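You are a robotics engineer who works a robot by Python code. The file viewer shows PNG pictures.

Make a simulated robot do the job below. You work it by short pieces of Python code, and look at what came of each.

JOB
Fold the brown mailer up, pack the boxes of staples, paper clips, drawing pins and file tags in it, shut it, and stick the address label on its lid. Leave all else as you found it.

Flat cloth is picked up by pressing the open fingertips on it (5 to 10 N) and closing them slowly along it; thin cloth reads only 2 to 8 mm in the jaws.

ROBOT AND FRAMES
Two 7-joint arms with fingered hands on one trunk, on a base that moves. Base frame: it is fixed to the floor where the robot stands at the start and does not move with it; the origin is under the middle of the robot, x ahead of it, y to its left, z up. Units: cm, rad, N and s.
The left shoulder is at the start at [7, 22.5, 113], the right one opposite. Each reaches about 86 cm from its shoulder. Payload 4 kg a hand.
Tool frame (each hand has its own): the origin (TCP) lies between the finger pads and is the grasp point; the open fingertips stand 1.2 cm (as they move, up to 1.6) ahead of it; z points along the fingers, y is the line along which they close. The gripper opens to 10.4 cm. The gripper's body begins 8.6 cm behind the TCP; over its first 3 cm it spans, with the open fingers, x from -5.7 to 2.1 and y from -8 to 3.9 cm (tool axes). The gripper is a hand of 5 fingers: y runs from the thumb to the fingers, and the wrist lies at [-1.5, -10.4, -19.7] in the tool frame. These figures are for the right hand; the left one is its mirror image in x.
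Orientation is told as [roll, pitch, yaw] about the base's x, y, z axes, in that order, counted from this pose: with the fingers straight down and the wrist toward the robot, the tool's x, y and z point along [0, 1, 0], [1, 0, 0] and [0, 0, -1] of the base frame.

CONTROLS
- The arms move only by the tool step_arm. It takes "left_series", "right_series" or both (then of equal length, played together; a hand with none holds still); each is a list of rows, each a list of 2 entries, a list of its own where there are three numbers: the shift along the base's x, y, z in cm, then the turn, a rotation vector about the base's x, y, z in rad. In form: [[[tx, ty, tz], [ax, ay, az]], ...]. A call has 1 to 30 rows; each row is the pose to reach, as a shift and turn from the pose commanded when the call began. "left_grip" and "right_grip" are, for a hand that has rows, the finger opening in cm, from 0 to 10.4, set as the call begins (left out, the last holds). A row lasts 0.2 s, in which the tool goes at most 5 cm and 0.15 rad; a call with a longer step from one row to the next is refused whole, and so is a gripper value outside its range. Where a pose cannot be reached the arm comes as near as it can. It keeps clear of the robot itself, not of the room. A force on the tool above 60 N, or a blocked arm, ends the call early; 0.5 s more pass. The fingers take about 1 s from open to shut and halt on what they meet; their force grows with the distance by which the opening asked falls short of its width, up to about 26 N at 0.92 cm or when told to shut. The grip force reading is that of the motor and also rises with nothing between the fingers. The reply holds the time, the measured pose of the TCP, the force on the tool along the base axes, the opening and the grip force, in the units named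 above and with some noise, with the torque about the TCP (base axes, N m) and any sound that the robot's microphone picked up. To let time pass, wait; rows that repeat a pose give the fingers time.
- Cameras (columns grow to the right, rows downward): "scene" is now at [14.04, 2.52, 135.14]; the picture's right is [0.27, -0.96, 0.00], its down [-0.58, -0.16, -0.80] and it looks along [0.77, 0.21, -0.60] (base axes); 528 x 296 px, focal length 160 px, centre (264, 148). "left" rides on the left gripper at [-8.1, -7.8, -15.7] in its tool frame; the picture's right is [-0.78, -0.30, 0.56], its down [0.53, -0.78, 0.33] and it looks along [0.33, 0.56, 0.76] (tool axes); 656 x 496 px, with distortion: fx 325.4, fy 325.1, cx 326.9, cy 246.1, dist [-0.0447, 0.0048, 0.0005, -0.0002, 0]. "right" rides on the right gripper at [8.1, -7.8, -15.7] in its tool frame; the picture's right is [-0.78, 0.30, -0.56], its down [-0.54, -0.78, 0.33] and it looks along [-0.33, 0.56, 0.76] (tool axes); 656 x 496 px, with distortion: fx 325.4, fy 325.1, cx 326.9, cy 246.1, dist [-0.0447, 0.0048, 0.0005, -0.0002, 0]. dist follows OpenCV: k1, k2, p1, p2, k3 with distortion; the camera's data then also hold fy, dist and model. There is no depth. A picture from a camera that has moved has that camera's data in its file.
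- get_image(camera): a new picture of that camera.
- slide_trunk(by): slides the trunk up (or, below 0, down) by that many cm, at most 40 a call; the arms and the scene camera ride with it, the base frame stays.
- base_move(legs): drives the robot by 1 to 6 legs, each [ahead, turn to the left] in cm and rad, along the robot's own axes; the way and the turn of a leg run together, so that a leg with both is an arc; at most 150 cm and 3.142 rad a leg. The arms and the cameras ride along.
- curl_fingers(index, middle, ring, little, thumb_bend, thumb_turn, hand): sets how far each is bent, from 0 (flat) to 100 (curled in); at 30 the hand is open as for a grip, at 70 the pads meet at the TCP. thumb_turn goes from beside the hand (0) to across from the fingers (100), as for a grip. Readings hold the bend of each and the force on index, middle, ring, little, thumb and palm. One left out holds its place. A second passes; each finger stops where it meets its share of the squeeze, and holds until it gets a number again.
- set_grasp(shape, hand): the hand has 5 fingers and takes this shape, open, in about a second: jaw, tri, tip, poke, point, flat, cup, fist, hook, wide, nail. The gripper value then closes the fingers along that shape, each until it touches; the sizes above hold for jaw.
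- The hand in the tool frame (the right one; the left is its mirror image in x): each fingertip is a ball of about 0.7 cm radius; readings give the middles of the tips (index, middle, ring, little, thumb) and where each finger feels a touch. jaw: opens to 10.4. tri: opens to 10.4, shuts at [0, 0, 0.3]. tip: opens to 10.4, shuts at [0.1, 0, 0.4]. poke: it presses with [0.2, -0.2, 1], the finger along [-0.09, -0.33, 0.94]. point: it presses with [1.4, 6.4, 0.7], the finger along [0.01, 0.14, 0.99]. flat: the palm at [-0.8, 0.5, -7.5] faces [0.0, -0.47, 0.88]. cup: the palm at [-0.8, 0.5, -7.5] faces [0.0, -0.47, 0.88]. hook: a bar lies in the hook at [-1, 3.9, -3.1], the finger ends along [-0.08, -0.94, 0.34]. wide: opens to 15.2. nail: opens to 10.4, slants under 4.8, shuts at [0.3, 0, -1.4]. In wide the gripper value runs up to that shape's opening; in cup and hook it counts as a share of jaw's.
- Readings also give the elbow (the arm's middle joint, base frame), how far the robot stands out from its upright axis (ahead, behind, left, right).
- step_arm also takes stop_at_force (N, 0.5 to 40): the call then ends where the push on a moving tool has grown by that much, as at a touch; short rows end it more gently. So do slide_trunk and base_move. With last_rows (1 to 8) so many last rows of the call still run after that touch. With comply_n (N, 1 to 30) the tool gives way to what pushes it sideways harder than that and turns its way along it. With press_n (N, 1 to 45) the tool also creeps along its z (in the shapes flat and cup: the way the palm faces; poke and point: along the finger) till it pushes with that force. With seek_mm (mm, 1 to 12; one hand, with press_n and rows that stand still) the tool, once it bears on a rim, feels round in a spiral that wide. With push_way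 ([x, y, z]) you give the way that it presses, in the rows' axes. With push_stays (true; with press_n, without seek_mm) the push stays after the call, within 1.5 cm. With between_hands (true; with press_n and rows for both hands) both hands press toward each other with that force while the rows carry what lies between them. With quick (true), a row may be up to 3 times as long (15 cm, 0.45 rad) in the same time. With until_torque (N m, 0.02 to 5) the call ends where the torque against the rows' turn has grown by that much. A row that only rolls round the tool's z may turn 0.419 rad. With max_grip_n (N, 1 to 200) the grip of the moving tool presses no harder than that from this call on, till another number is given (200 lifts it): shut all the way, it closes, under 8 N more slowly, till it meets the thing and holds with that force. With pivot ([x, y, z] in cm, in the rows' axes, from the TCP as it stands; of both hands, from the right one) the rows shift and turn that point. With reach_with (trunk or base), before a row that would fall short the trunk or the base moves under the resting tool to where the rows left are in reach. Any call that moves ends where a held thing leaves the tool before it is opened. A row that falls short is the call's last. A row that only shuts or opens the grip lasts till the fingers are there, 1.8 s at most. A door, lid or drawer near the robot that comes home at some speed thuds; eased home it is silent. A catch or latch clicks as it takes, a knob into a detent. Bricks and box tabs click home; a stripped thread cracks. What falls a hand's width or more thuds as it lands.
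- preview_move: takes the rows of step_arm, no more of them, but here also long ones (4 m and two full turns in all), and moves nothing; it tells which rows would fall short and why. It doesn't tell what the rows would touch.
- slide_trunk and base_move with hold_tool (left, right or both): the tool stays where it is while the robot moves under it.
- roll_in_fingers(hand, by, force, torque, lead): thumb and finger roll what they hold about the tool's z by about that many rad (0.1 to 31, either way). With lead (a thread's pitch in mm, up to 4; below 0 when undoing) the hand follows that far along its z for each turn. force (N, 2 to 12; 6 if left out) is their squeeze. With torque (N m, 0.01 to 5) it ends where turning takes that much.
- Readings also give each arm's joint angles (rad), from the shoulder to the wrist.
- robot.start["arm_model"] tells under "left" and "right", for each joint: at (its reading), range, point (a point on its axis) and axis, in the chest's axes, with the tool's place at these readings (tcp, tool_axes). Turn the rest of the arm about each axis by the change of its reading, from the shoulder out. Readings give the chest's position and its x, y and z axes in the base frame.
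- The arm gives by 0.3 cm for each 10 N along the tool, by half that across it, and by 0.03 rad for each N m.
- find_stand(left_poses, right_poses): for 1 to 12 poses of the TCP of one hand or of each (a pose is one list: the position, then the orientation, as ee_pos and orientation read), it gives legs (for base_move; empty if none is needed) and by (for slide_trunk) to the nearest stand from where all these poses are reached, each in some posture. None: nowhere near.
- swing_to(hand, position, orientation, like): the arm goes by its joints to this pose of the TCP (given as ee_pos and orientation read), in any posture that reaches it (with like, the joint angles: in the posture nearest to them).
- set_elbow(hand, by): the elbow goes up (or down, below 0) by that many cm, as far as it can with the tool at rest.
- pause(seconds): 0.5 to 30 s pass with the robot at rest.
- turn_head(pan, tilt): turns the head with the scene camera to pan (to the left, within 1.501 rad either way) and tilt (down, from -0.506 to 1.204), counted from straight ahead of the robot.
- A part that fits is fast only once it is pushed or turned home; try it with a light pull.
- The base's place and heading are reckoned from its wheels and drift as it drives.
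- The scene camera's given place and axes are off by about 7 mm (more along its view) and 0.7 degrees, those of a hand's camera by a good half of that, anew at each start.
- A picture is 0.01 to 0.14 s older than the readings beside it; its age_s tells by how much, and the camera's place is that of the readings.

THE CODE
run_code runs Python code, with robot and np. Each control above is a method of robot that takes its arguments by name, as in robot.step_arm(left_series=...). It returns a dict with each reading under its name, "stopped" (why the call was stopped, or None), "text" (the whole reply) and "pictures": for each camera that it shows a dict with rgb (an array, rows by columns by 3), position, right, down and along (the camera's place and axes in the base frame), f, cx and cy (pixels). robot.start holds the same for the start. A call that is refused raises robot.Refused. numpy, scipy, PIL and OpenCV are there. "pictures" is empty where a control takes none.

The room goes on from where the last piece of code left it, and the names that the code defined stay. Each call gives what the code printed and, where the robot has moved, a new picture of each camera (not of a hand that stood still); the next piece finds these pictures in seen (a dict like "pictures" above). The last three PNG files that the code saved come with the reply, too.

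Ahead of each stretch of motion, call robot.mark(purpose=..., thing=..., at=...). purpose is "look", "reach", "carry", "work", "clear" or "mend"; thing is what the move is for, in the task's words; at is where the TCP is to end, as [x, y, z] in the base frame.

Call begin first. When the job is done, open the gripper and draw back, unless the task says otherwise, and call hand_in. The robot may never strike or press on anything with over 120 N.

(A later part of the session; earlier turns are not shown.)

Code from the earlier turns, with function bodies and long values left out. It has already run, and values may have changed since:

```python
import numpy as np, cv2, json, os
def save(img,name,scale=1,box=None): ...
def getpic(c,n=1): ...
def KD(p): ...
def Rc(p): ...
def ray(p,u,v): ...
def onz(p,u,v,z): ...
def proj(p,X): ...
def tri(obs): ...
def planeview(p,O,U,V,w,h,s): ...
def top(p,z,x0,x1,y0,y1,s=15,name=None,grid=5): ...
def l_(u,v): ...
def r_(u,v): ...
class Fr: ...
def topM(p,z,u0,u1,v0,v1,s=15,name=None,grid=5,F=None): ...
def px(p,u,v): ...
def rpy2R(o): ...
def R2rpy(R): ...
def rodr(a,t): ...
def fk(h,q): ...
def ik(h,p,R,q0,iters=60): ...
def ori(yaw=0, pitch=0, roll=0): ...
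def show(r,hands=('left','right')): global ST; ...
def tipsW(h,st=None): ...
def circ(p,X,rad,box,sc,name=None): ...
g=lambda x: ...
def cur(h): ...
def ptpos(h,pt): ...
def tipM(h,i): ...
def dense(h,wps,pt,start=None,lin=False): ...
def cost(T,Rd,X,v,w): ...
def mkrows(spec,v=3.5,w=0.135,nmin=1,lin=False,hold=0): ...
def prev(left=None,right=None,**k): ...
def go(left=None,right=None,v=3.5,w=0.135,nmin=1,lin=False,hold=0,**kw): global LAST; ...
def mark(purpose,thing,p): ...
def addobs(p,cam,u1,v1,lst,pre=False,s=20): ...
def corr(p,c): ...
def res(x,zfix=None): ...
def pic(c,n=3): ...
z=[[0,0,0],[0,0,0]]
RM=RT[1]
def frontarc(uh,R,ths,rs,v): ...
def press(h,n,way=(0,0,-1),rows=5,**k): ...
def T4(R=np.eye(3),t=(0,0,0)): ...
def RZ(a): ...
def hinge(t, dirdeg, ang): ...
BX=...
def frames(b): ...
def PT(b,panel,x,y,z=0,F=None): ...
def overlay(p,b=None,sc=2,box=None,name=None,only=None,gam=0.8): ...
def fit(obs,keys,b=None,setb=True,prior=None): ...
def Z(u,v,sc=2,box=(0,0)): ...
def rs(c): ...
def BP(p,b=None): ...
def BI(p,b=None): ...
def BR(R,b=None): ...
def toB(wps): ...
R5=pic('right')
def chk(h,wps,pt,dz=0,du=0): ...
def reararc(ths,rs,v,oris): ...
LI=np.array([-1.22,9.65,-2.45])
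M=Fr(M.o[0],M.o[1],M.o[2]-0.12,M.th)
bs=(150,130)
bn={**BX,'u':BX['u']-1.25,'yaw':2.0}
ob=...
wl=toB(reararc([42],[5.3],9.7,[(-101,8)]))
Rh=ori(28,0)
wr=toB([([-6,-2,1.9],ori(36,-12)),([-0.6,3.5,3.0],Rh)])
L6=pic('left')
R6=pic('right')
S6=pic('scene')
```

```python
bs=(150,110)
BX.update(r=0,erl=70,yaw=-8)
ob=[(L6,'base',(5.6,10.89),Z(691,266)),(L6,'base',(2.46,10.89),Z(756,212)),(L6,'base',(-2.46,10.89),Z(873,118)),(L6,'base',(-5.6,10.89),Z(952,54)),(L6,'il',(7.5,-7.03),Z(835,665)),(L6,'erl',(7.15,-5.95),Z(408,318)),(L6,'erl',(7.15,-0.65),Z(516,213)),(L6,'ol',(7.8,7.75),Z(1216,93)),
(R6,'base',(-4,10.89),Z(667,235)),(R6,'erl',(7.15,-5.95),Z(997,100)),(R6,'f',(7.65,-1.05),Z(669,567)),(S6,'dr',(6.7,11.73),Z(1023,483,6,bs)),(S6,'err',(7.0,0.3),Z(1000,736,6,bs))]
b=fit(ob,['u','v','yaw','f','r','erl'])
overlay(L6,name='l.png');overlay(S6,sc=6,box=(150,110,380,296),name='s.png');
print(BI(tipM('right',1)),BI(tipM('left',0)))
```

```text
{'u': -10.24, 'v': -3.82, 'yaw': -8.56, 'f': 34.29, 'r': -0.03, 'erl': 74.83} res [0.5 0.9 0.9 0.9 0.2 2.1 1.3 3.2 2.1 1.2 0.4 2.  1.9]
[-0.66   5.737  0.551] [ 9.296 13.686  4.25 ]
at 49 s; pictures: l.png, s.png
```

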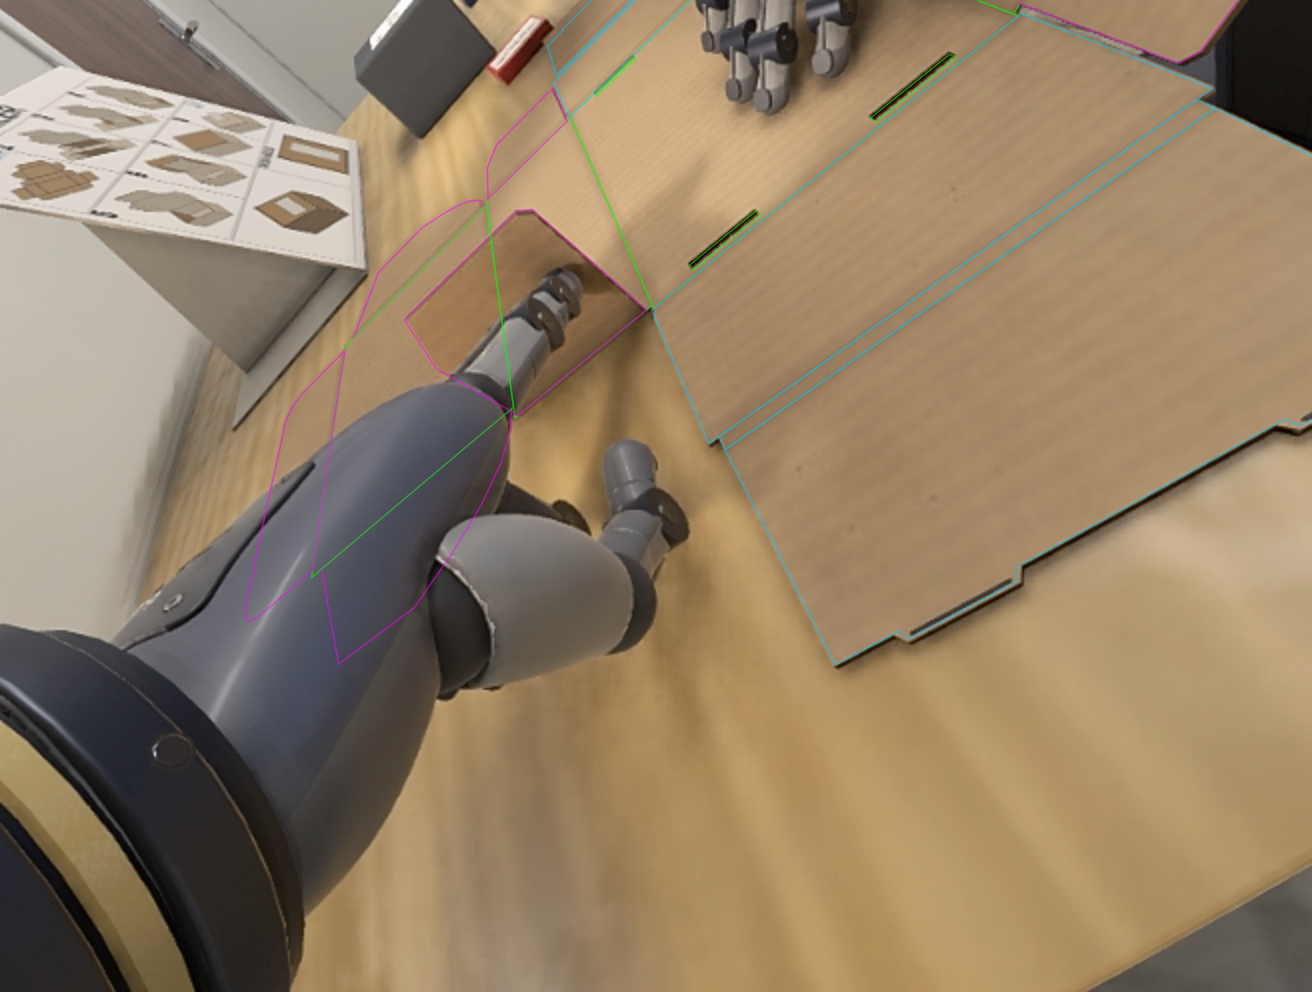

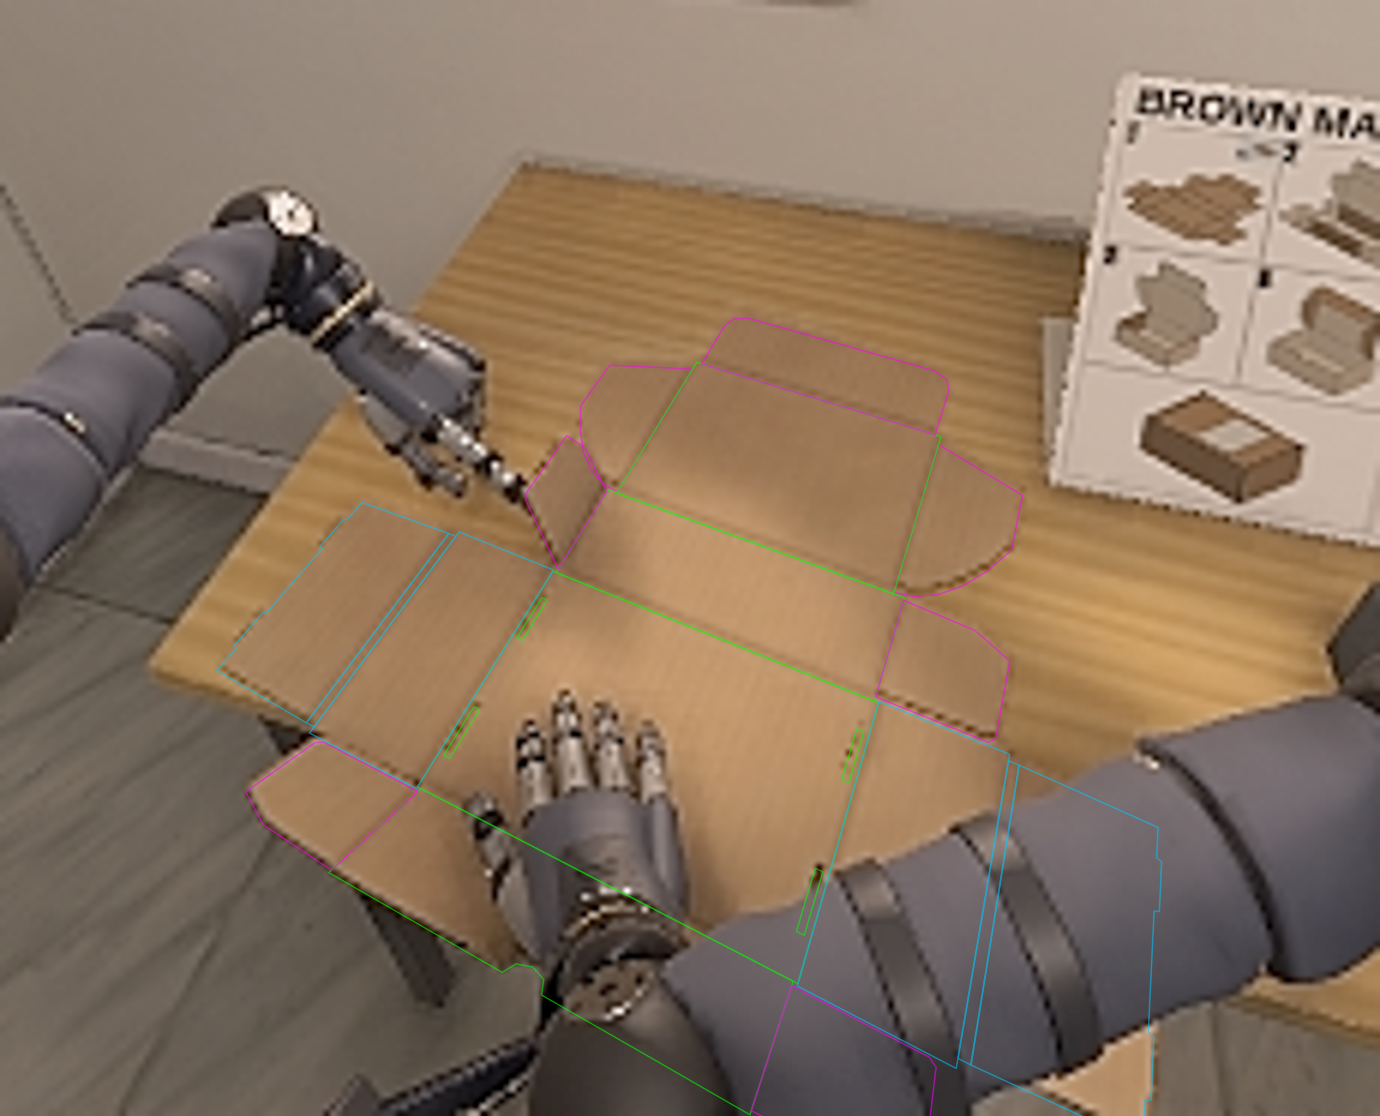

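```python
mark('mend','brown mailer',BP([4,33,2]))
press('right',4,rows=4)
Rl=ori(-76,-18)
go(left=(toB([([10.3,18,4.2],ori(-85,0)),([10,22.5,2.6],Rl),([8.6,23,0.95],Rl)]),LI),v=2.2)
print(BI(tipM('left',0)))
p=tipM('left',0)
rows=mkrows({'left':([(np.r_[BP([6.3,23.7,0])[:2],p[2]],),(np.r_[BP([4.1,24.3,0])[:2],p[2]],)],LI)},v=0.8)['left_series']
r=show(robot.step_arm(left_series=[z]*2+rows,press_n=2,push_way=[0,0,-1]))
print(BI(tipM('left',0)),BI(tipM('right',1)))
L6=pic('left');R6=pic('right');S6=pic('scene')
BX.update(u=-9.1,v=-3.75,yaw=3,erl=30)
overlay(L6,name='l.png');overlay(R6,name='r.png');overlay(S6,sc=6,box=(150,110,380,296),name='s.png');
```

```text
t 50.6 stopped: None
  left M [ 4.52 17.63 -0.86] F [ 0.   1.2 -1.4] w 5.54 ff [1.3, 0.1, 0.0, 0.1, 0.0, 0.0]
  right M [-19.67  -2.36  -1.71] F [2.1 0.2 8.6] w 9.6 ff [0.0, 8.2, 0.3, 0.1, 0.0, 0.1]
  > right joints allow a turn about the tool's z of: [1.047, -1.396]
t 52.4 stopped: None
  left M [ 1.85 27.41  1.7 ] F [0.1 0.4 0.5] w 5.13 ff [0.0, 0.1, 0.0, 0.0, 0.0, 0.1]
  right M [-19.86  -2.48  -1.24] F [1.6 0.4 5.4] w 9.6 ff [0.0, 5.6, 0.0, 0.0, 0.0, 0.0]
  > left joints allow a turn about the tool's z of: [1.92, -5.061]
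[ 8.524 22.666  1.144]
t 54.7 stopped: None
  left M [-2.26 29.48  1.28] F [ 0.1 -1.7  3.4] w 5.1 ff [3.3, 0.1, 0.1, 0.0, 0.1, 0.0]
  right M [-19.87  -2.34  -1.27] F [0.7 0.1 3.6] w 9.6 ff [0.0, 3.1, 0.0, 0.0, 0.0, 0.0]
  > left joints allow a turn about the tool's z of: [1.92, -5.236]
[ 4.354 24.232  0.831] [-0.901  5.804  0.765]
at 55 s; pictures: scene, right, left, l.png, r.png, s.png
```

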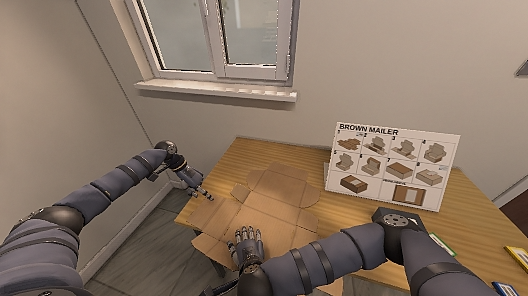

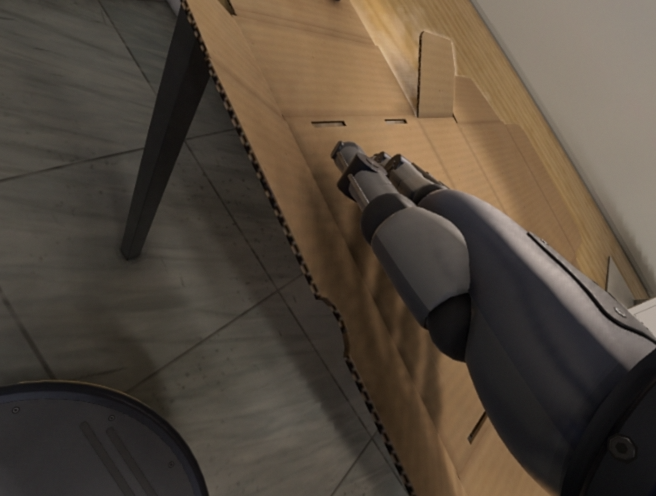

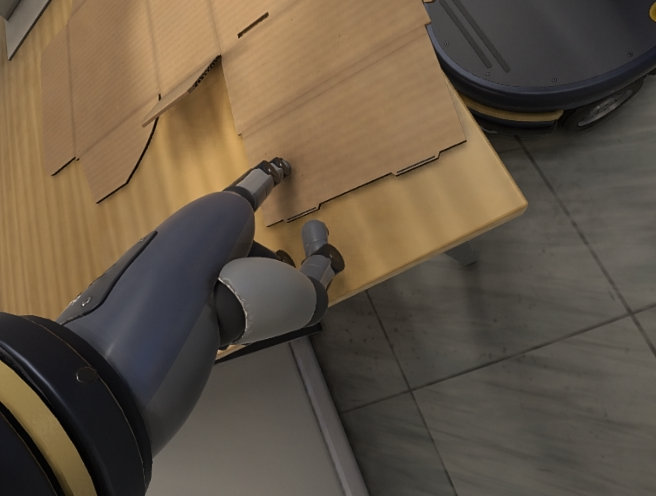

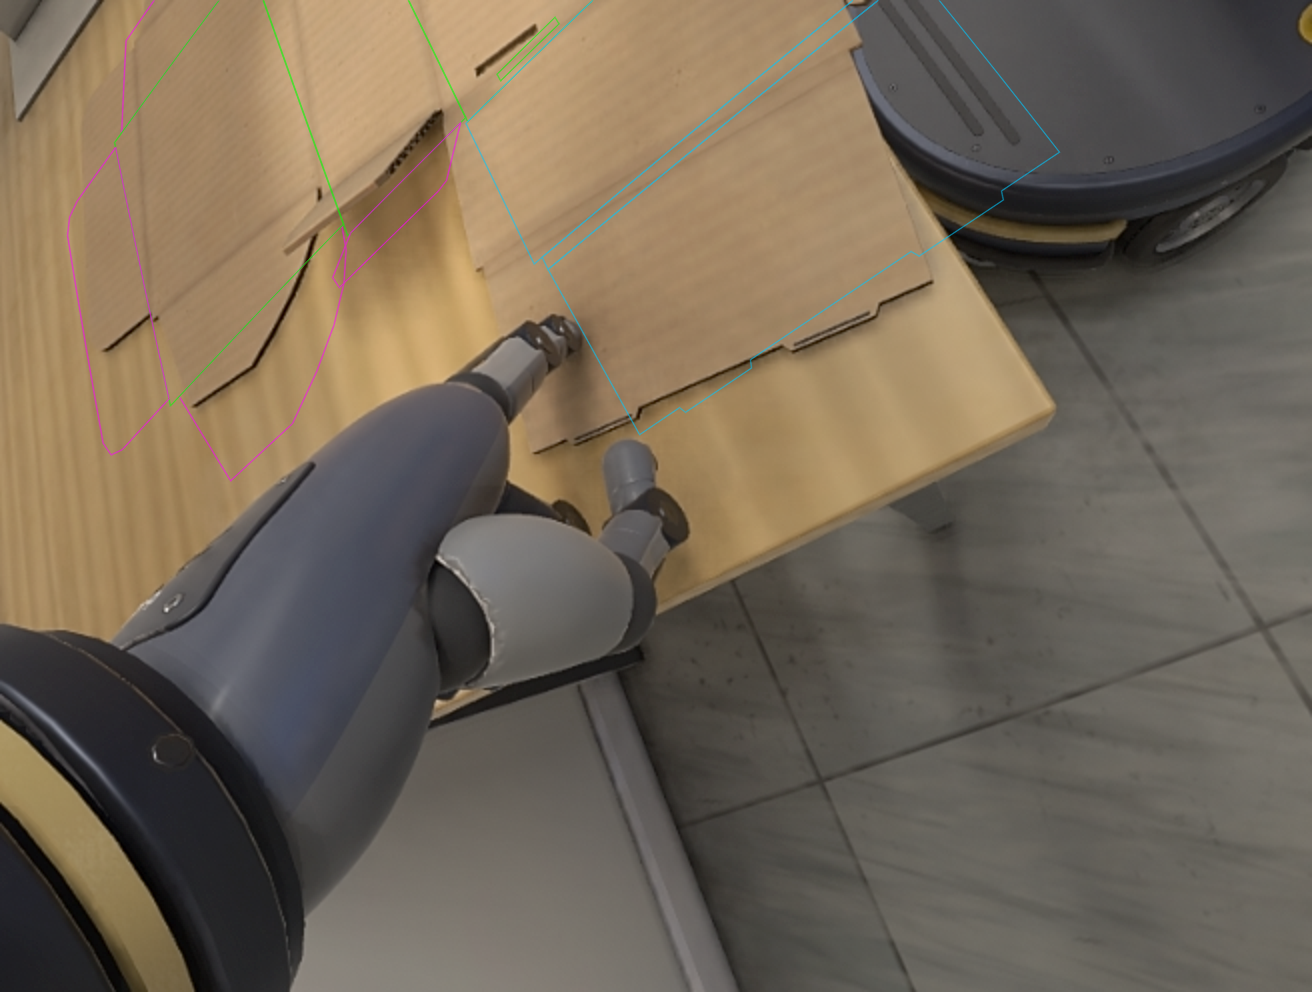

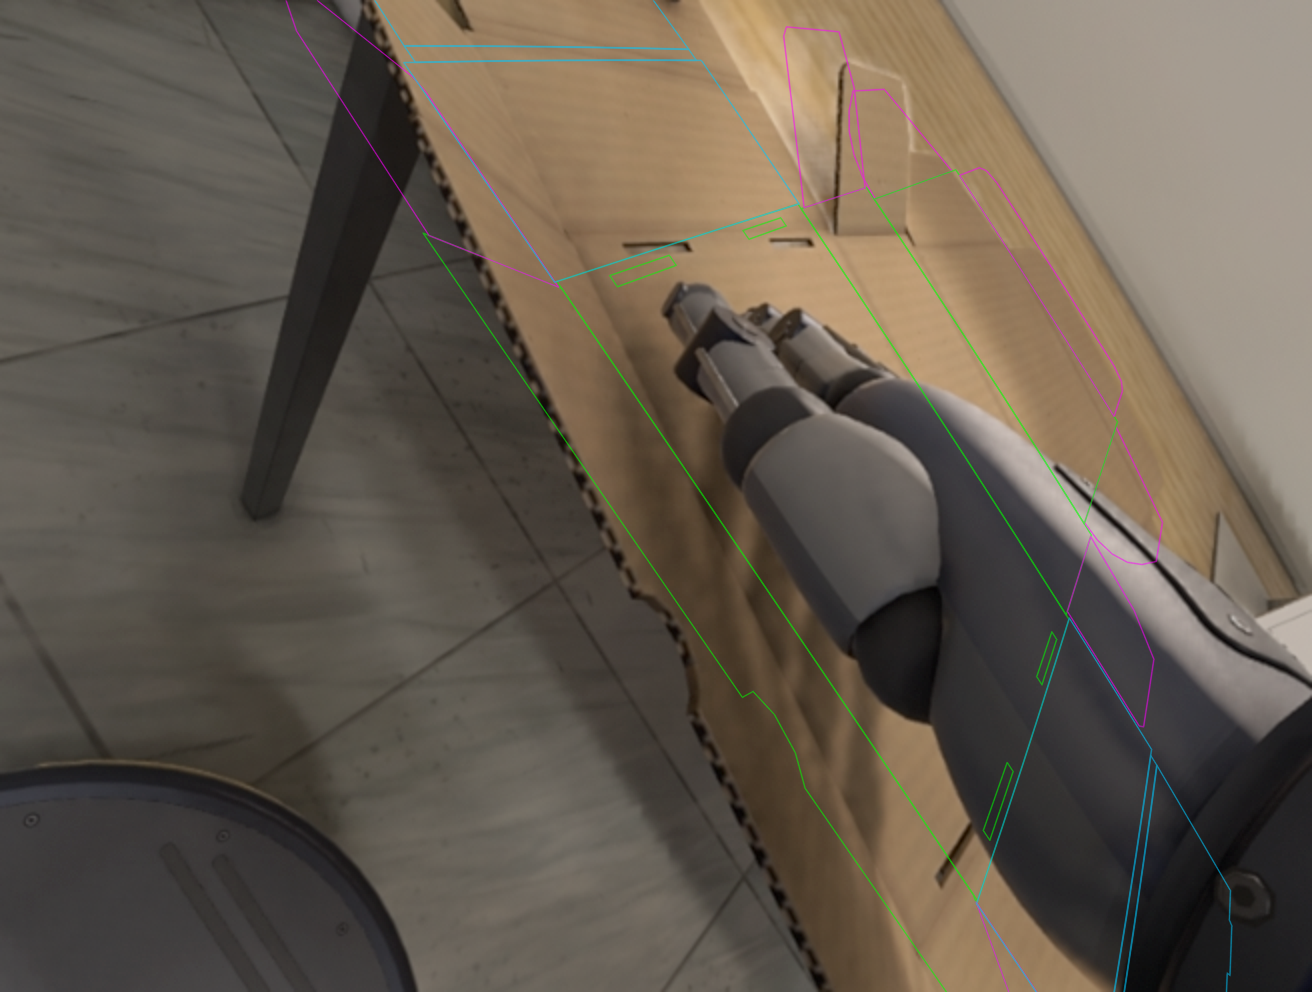

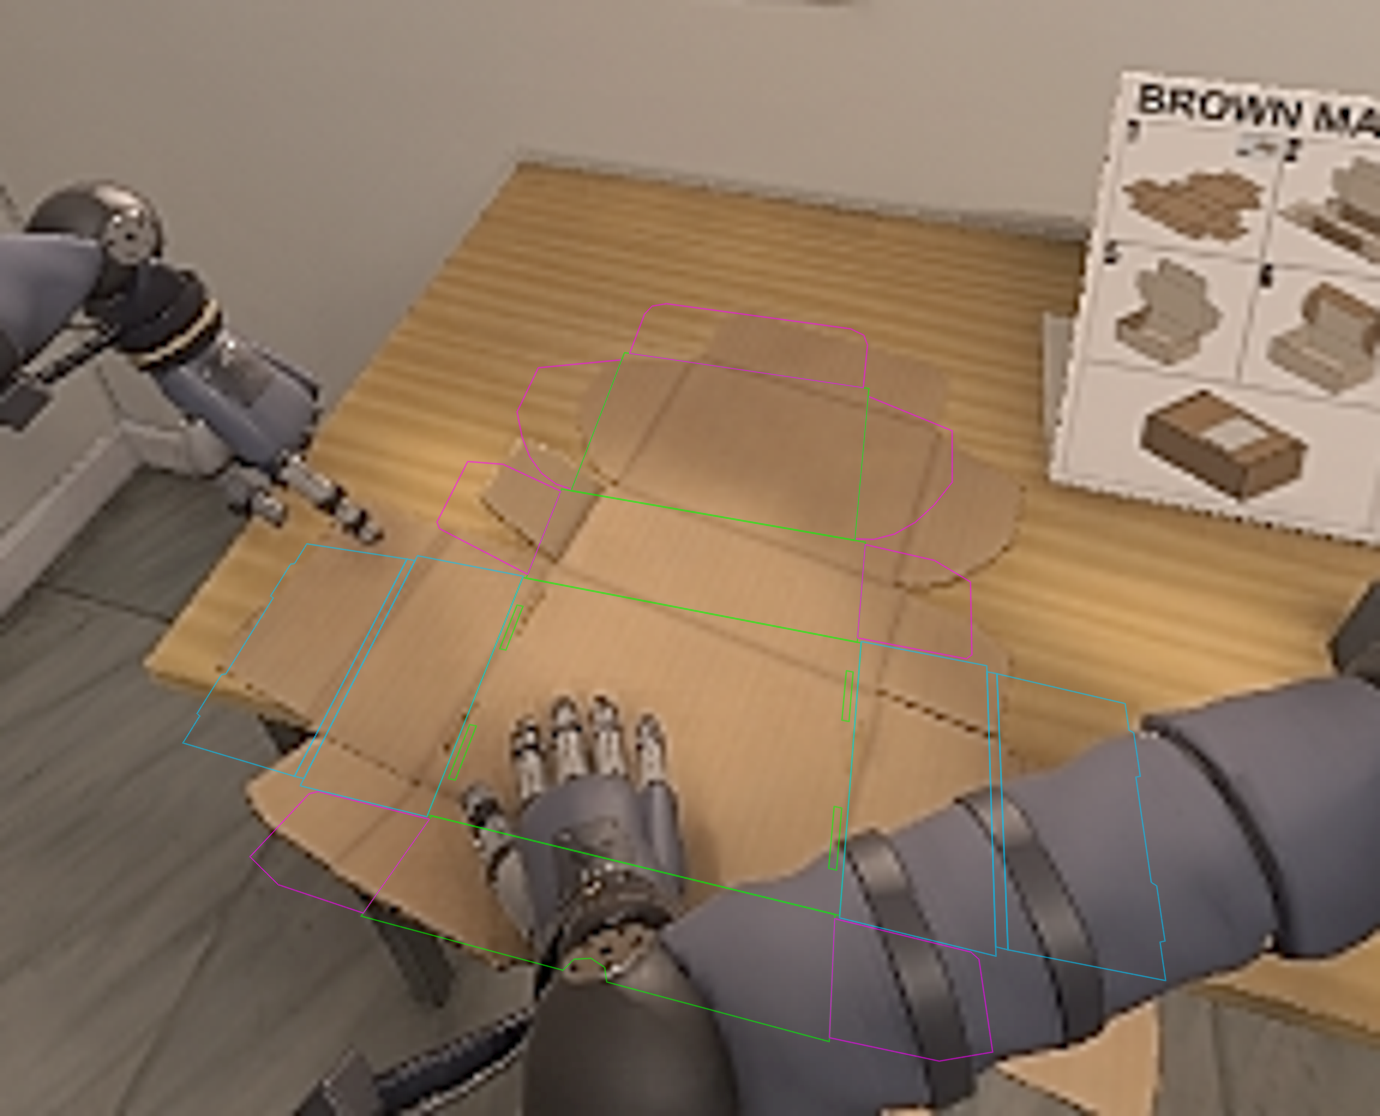

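```python
BX.update(u=-10.24,v=-3.82,yaw=-8.56)
ob=[(L6,'base',(5.6,10.89),Z(477,75)),(L6,'base',(2.46,10.89),Z(535,27)),(L6,'il',(7.5,-7.03),Z(534,452)),(L6,'il',(7.5,7.03),Z(932,282)),(L6,'dl',(6.7,-11.73),Z(193,405)),(L6,'erl',(7.15,-5.95),Z(286,251)),(R6,'erl',(7.15,-5.95),Z(905,78)),(R6,'f',(7.65,-1.05),Z(632,592))]
fit(ob,['u','v','yaw','f','erl'])
wr=toB([([-2,5,1.9],ori(40,-4)),([-6.3,3.2,1.7],ori(45,-15)),([-6.75,3,0.8],),([-6.7,3,0.05],)])
wl=toB([([6,25,4.5],ori(-74,-8)),([16,25,5.5],ori(-66,8)),([20,22,4.4],ori(-66,15))])
prev(right=(wr,RM),left=(wl,LI),v=2.5)
chk('left',toB([([20,22,4.4],ori(-66,15)),([24,9.5,4.4],ori(-72,15))]+reararc([35,55,72,90,120,160],[16,14,10,6.8,6.3,6.3],9,[(-80,12),(-92,8),(-100,2),(-102,-5),(-98,-18),(-90,-35)])),LI)
```

```text
{'u': -10.38, 'v': -3.67, 'yaw': -8.35, 'f': 35.14, 'erl': 34.04} res [1.6 0.4 1.3 2.9 1.2 3.8 4.1 1.4]
9 rows: left hand would fall short: row 8, 9 (row 8: joint 4 at its end (1 is at the shoulder); short by 0.4 cm and 0.0 rad; the last pose is in reach with the trunk moved by -5.0 cm; with reach_with the robot looks for a place from which the rows are in reach)
left fingertips at the last pose, as now bent (base frame): [[60.1, 53.8, 80.2], [55.3, 63.7, 80.8], [56.2, 64.9, 81.2], [57.0, 65.6, 81.7], [55.7, 58.4, 78.8]]
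right fingertips at the last pose, as now bent (base frame): [[35.4, 29.5, 76.5], [37.7, 29.0, 75.8], [39.2, 27.2, 76.5], [40.1, 24.5, 78.3], [31.2, 28.4, 79.9]]
['d64 m0.33 X1.2', 'd64 m0.34', 'd62 m0.44', 'd61 m0.36', 'd58 m0.41', 'd55 m0.51', 'd48 m0.61', 'd41 m0.58']
at 55 s; pictures: scene
```

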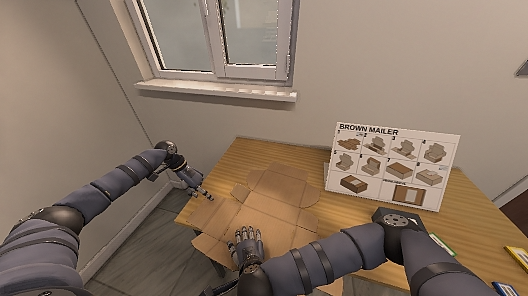

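```python
wl=toB([([6,25.5,4.5],ori(-70,-8)),([12.5,25.5,5.0],ori(-58,8)),([17,21.5,4.4],ori(-56,15))])
prev(right=(wr,RM),left=(wl,LI),v=2.5)
chk('left',toB([([17,21.5,4.4],ori(-56,15)),([22.5,9.5,4.4],ori(-64,15))]),LI)
mark('mend','brown mailer rear wall',BP([12,30,0]))
go(right=(wr,RM),left=(wl,LI),v={'left':2.5,'right':0.9})
print(BI(tipM('left',0)),BI(tipM('right',1)))
L6=pic('left');R6=pic('right');S6=pic('scene')
b={**BX,'tp':-15,'z':1.1,'r':-2}
overlay(L6,b,name='l.png');overlay(S6,b,sc=6,box=(150,110,380,296),name='s.png');
```

```text
9 rows: every row is in reach
left fingertips at the last pose, as now bent (base frame): [[57.2, 52.7, 80.2], [50.8, 61.6, 80.8], [51.5, 62.9, 81.2], [52.2, 63.8, 81.7], [52.1, 56.5, 78.8]]
right fingertips at the last pose, as now bent (base frame): [[35.4, 29.5, 76.5], [37.7, 29.0, 75.8], [39.2, 27.2, 76.5], [40.1, 24.5, 78.3], [31.2, 28.4, 79.9]]
['d59 m0.68', 'd59 m0.70']
t 57.4 stopped: None
  left M [ 6.93 23.62 -0.65] F [ 0.9 -0.5  0.3] w 5.11 ff [0.0, 0.0, 0.0, 0.1, 0.0, 0.0]
  right M [-26.08  -5.4    0.93] F [-1.  -0.2  3.4] w 0.01 ff [0.0, 4.2, 0.0, 0.0, 0.0, 0.0]
  > left joints allow a turn about the tool's z of: [0.698, -0.873]
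  > right joints allow a turn about the tool's z of: [0.873, -2.967]
[16.927 21.712  4.111] [-6.843  2.968  0.067]
at 58 s; pictures: scene, right, left, l.png, s.png
```

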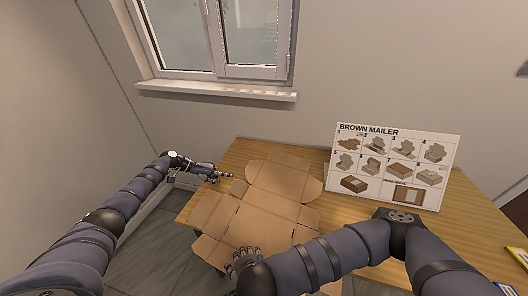

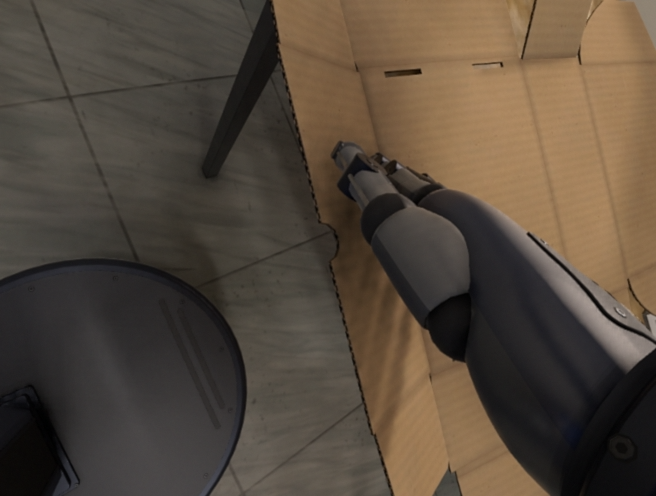

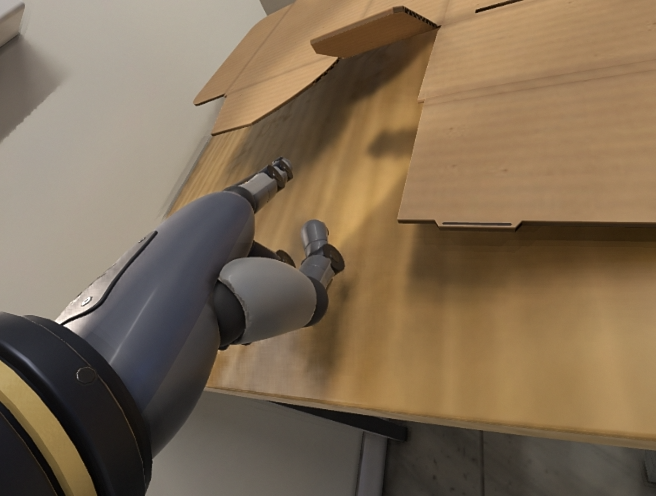

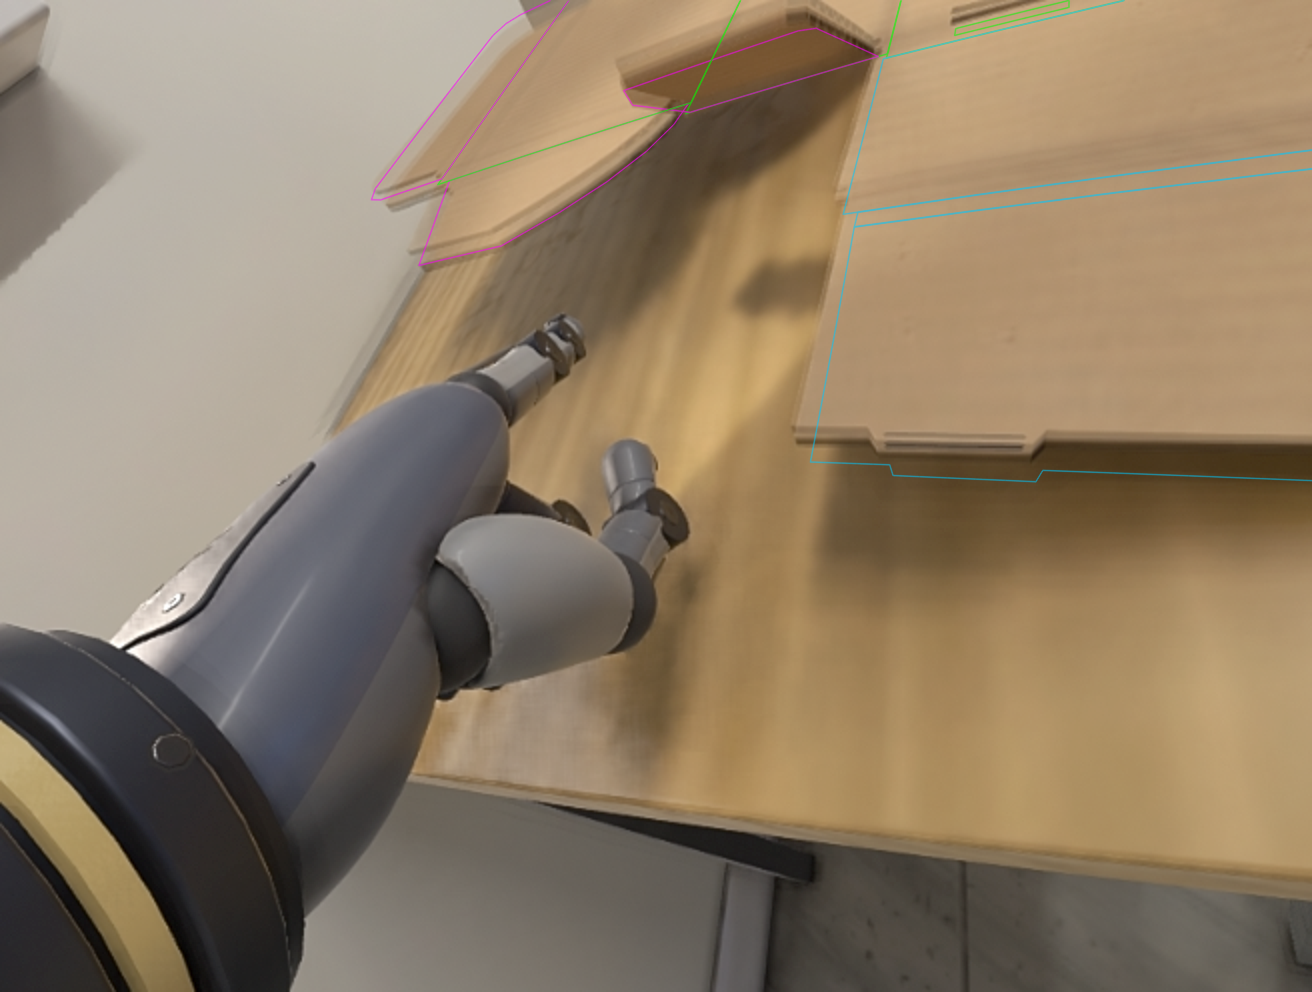

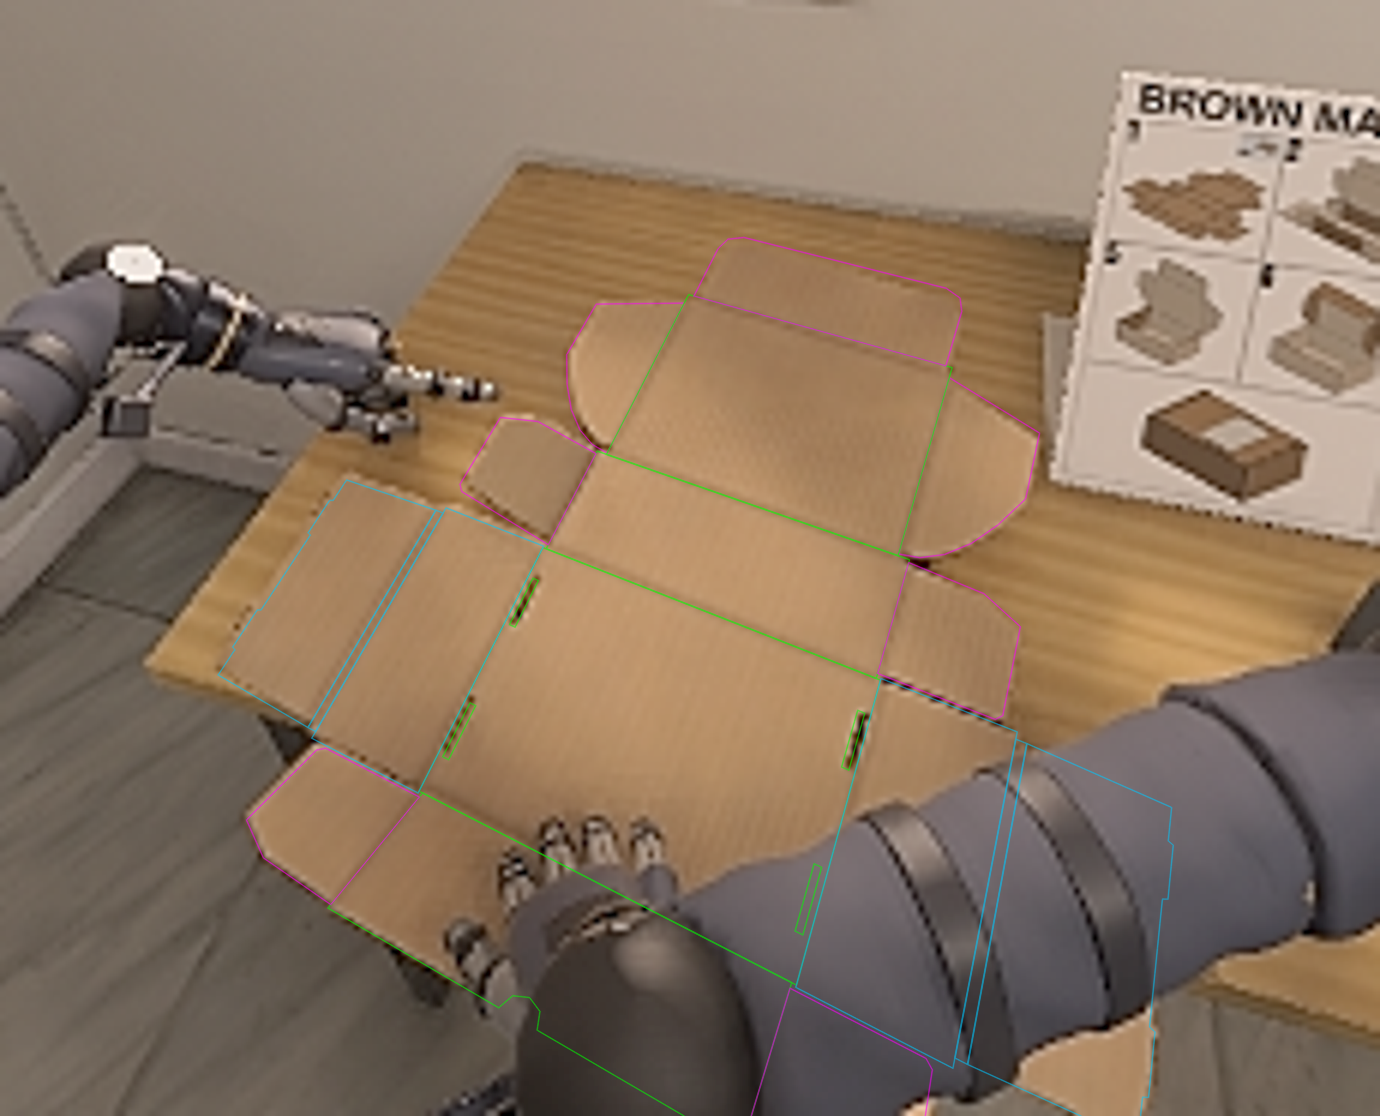

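```python
wl=toB([([21,14,4.4],ori(-62,15)),([23,8,4.7],ori(-74,16))])
mark('work','brown mailer rear wall',BP([22,18,0]))
go(left=(wl,LI),v=2.5)
print(BI(tipM('left',0)))
wr=toB([([-6,3.2,1.3],ori(44,-12)),([-1.5,4,2.5],ori(38,-3)),([-0.3,4,1.9],ori(36,-2)),([-0.3,4,0.3],)])
go(right=(wr,RM),v=1.3)
print(BI(tipM('left',0)),BI(tipM('right',1)))
L6=pic('left',1);R6=pic('right',1);S6=pic('scene',1)
b={**BX,'r':22}
overlay(L6,b,name='l.png');overlay(S6,b,sc=6,box=(150,110,380,296),name='s.png');
```

```text
t 59.6 stopped: None
  left M [13.54  9.67 -0.28] F [-0.5  0.4 -0.7] w 5.23 ff [0.1, 0.0, 0.0, 0.0, 0.1, 0.1]
  right M [-26.07  -5.37   0.89] F [-0.6  0.3  3. ] w 0.01 ff [0.0, 2.9, 0.0, 0.1, 0.0, 0.1]
  > left joints allow a turn about the tool's z of: [0.0, -3.665]
[23.048  7.989  4.828]
t 61.9 stopped: None
  left M [13.5   9.63 -0.31] F [ 0.3  0.6 -0.7] w 5.1 ff [1.8, 0.0, 0.0, 0.1, 0.0, 0.0]
  right M [-19.87  -3.64  -1.  ] F [-4.2 -0.6  9.6] w 0.01 ff [0.1, 6.7, 2.6, 0.0, 0.1, 0.0]
  > right joints allow a turn about the tool's z of: [1.047, -1.222]
[22.902  8.017  4.562] [0.097 4.291 1.268]
at 62 s; pictures: scene, right, left, l.png, s.png
```

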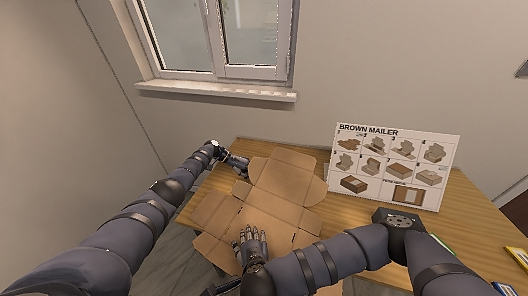

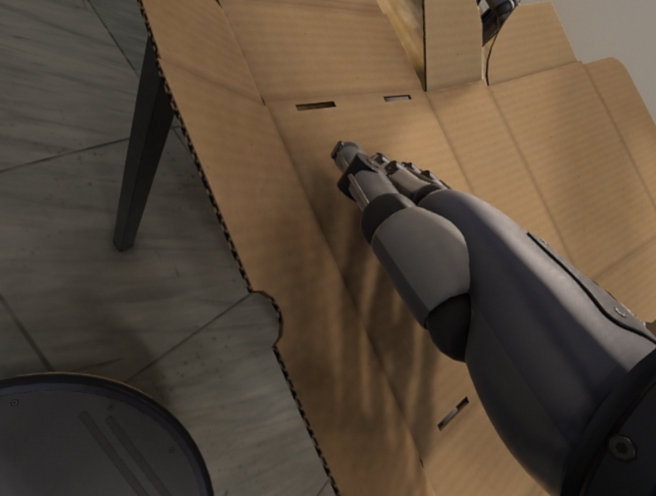

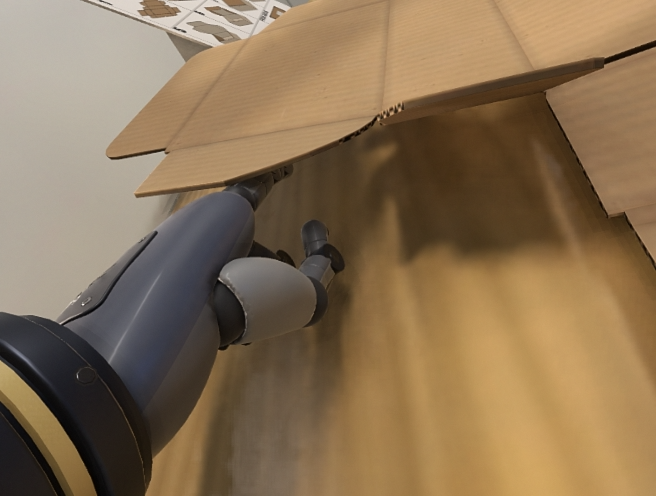

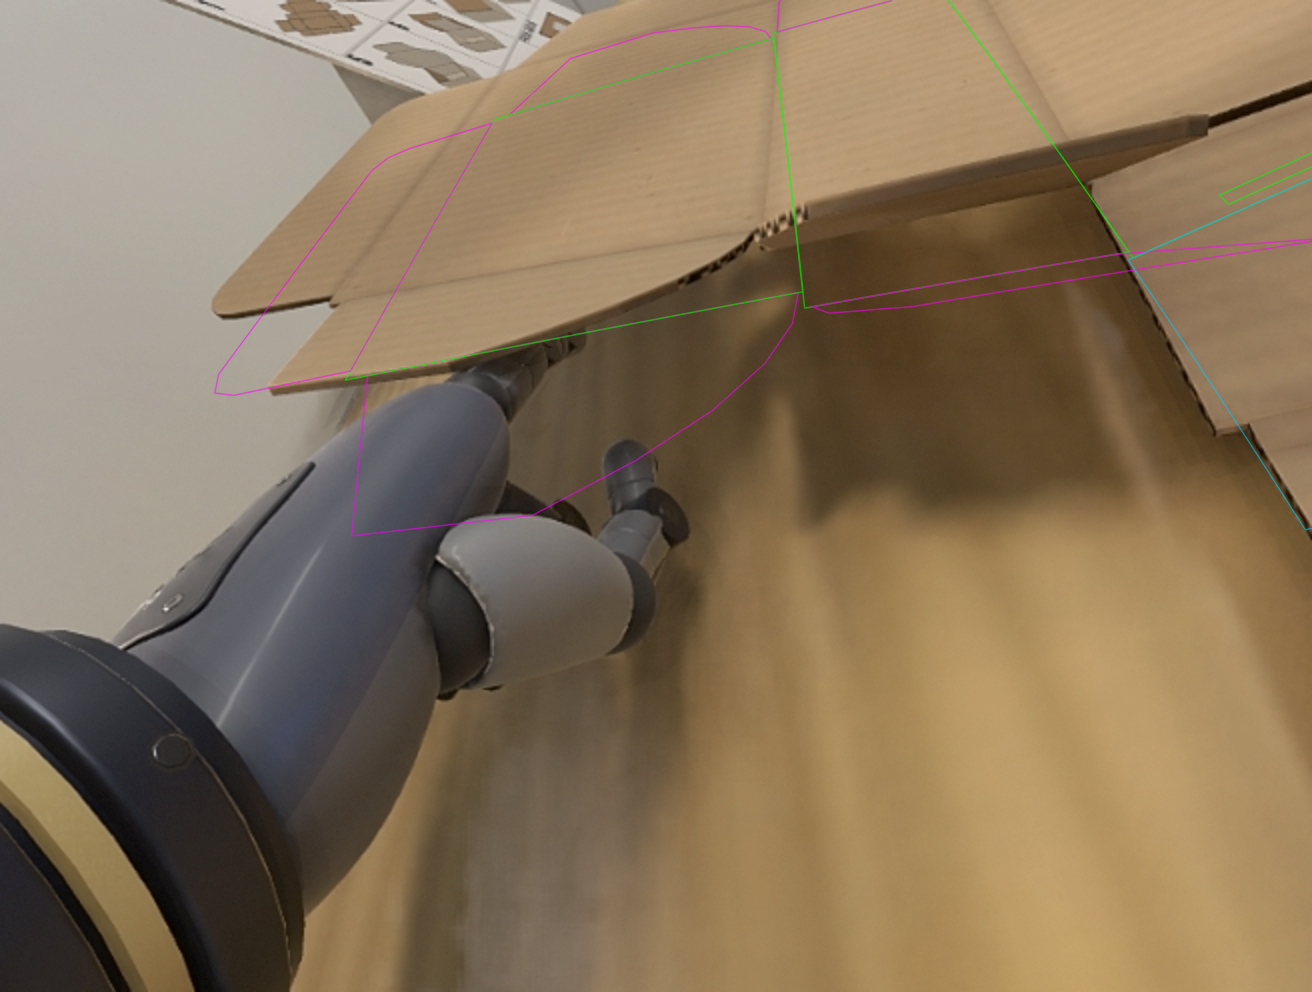

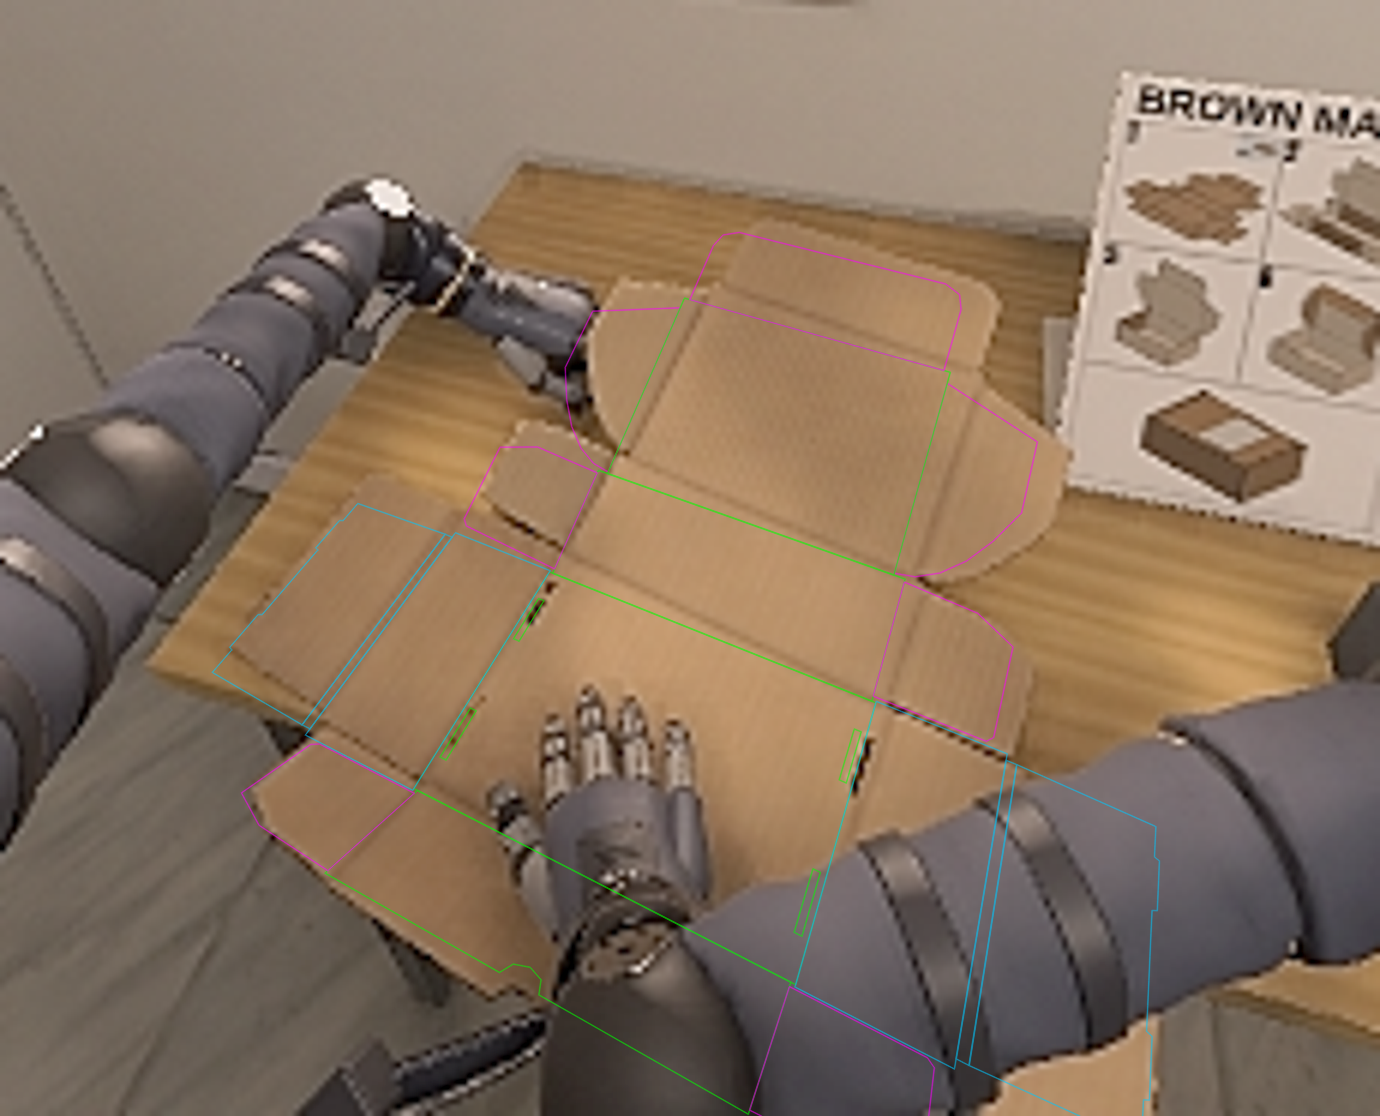

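```python
ob=[(L6,'base',(7.8,11.3),Z(1090,184)),(L6,'ol',(7.8,-7.75),Z(1217,434)),(L6,'dl',(6.7,-11.73),Z(273,390)),(L6,'t',(0,10),Z(331,300)),(L6,'erl',(7.15,-5.95),Z(805,212)),(R6,'base',(-4,10.89),(316,106)),(R6,'base',(4,10.89),(397,98)),(R6,'base',(-4,-10.89),(453,414)),(R6,'f',(7.65,-1.05),(249,291)),(R6,'dl',(6.7,-11.73),(552,5)),(S6,'dr',(6.7,11.73),Z(1072,458,6,bs)),(S6,'il',(7.5,7.03),Z(232,651,6,bs))]
b=fit(ob,['u','v','yaw','z','tp','tr','f','r','lid','erl','dl'],b=b,setb=False)
print(PT(b,'dr',6.7,11.73),PT(b,'dr',6.7,6.6),PT(b,'ir',7.5,7))
press('right',22,rows=7)
print(BI(tipM('left',0),b),BI(tipM('right',1),b))
L6=pic('left',1);R6=pic('right',1);S6=pic('scene',1)
b={**b,'r':b['r']-b['tp']*1.8,'tp':0,'tr':0,'z':0.09}
overlay(L6,b,name='l.png');overlay(R6,b,name='r.png');overlay(S6,b,sc=6,box=(150,110,380,296),name='s.png');
```

```text
{'u': -10.76, 'v': -4.14, 'yaw': -11.65, 'z': 0.69, 'tp': -5.71, 'tr': 1.75, 'f': 30.23, 'r': 13.55, 'lid': 3.75, 'erl': 33.3, 'dl': 15.64} res [4.7 2.1 1.8 1.6 0.3 2.2 4.2 0.8 0.7 6.5 0.4 1.1]
[ 10.897 -26.287   8.034] [  6.282 -25.287   6.029] [ -9.378 -32.34    0.553]
t 63.8 stopped: None
  left M [13.63  9.67 -0.29] F [ 2.   1.5 -2.3] w 5.76 ff [2.9, 0.0, 0.1, 0.1, 0.0, 0.0]
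  right M [-19.73  -3.44  -1.94] F [-0.7 -1.  20.7] w 0.01 ff [1.8, 12.8, 5.4, 0.1, 0.0, 0.0]
  > right joints allow a turn about the tool's z of: [1.047, -1.396]
[23.586  9.876  5.51 ] [0.119 4.811 0.538]
at 64 s; pictures: scene, right, left, l.png, r.png, s.png
```

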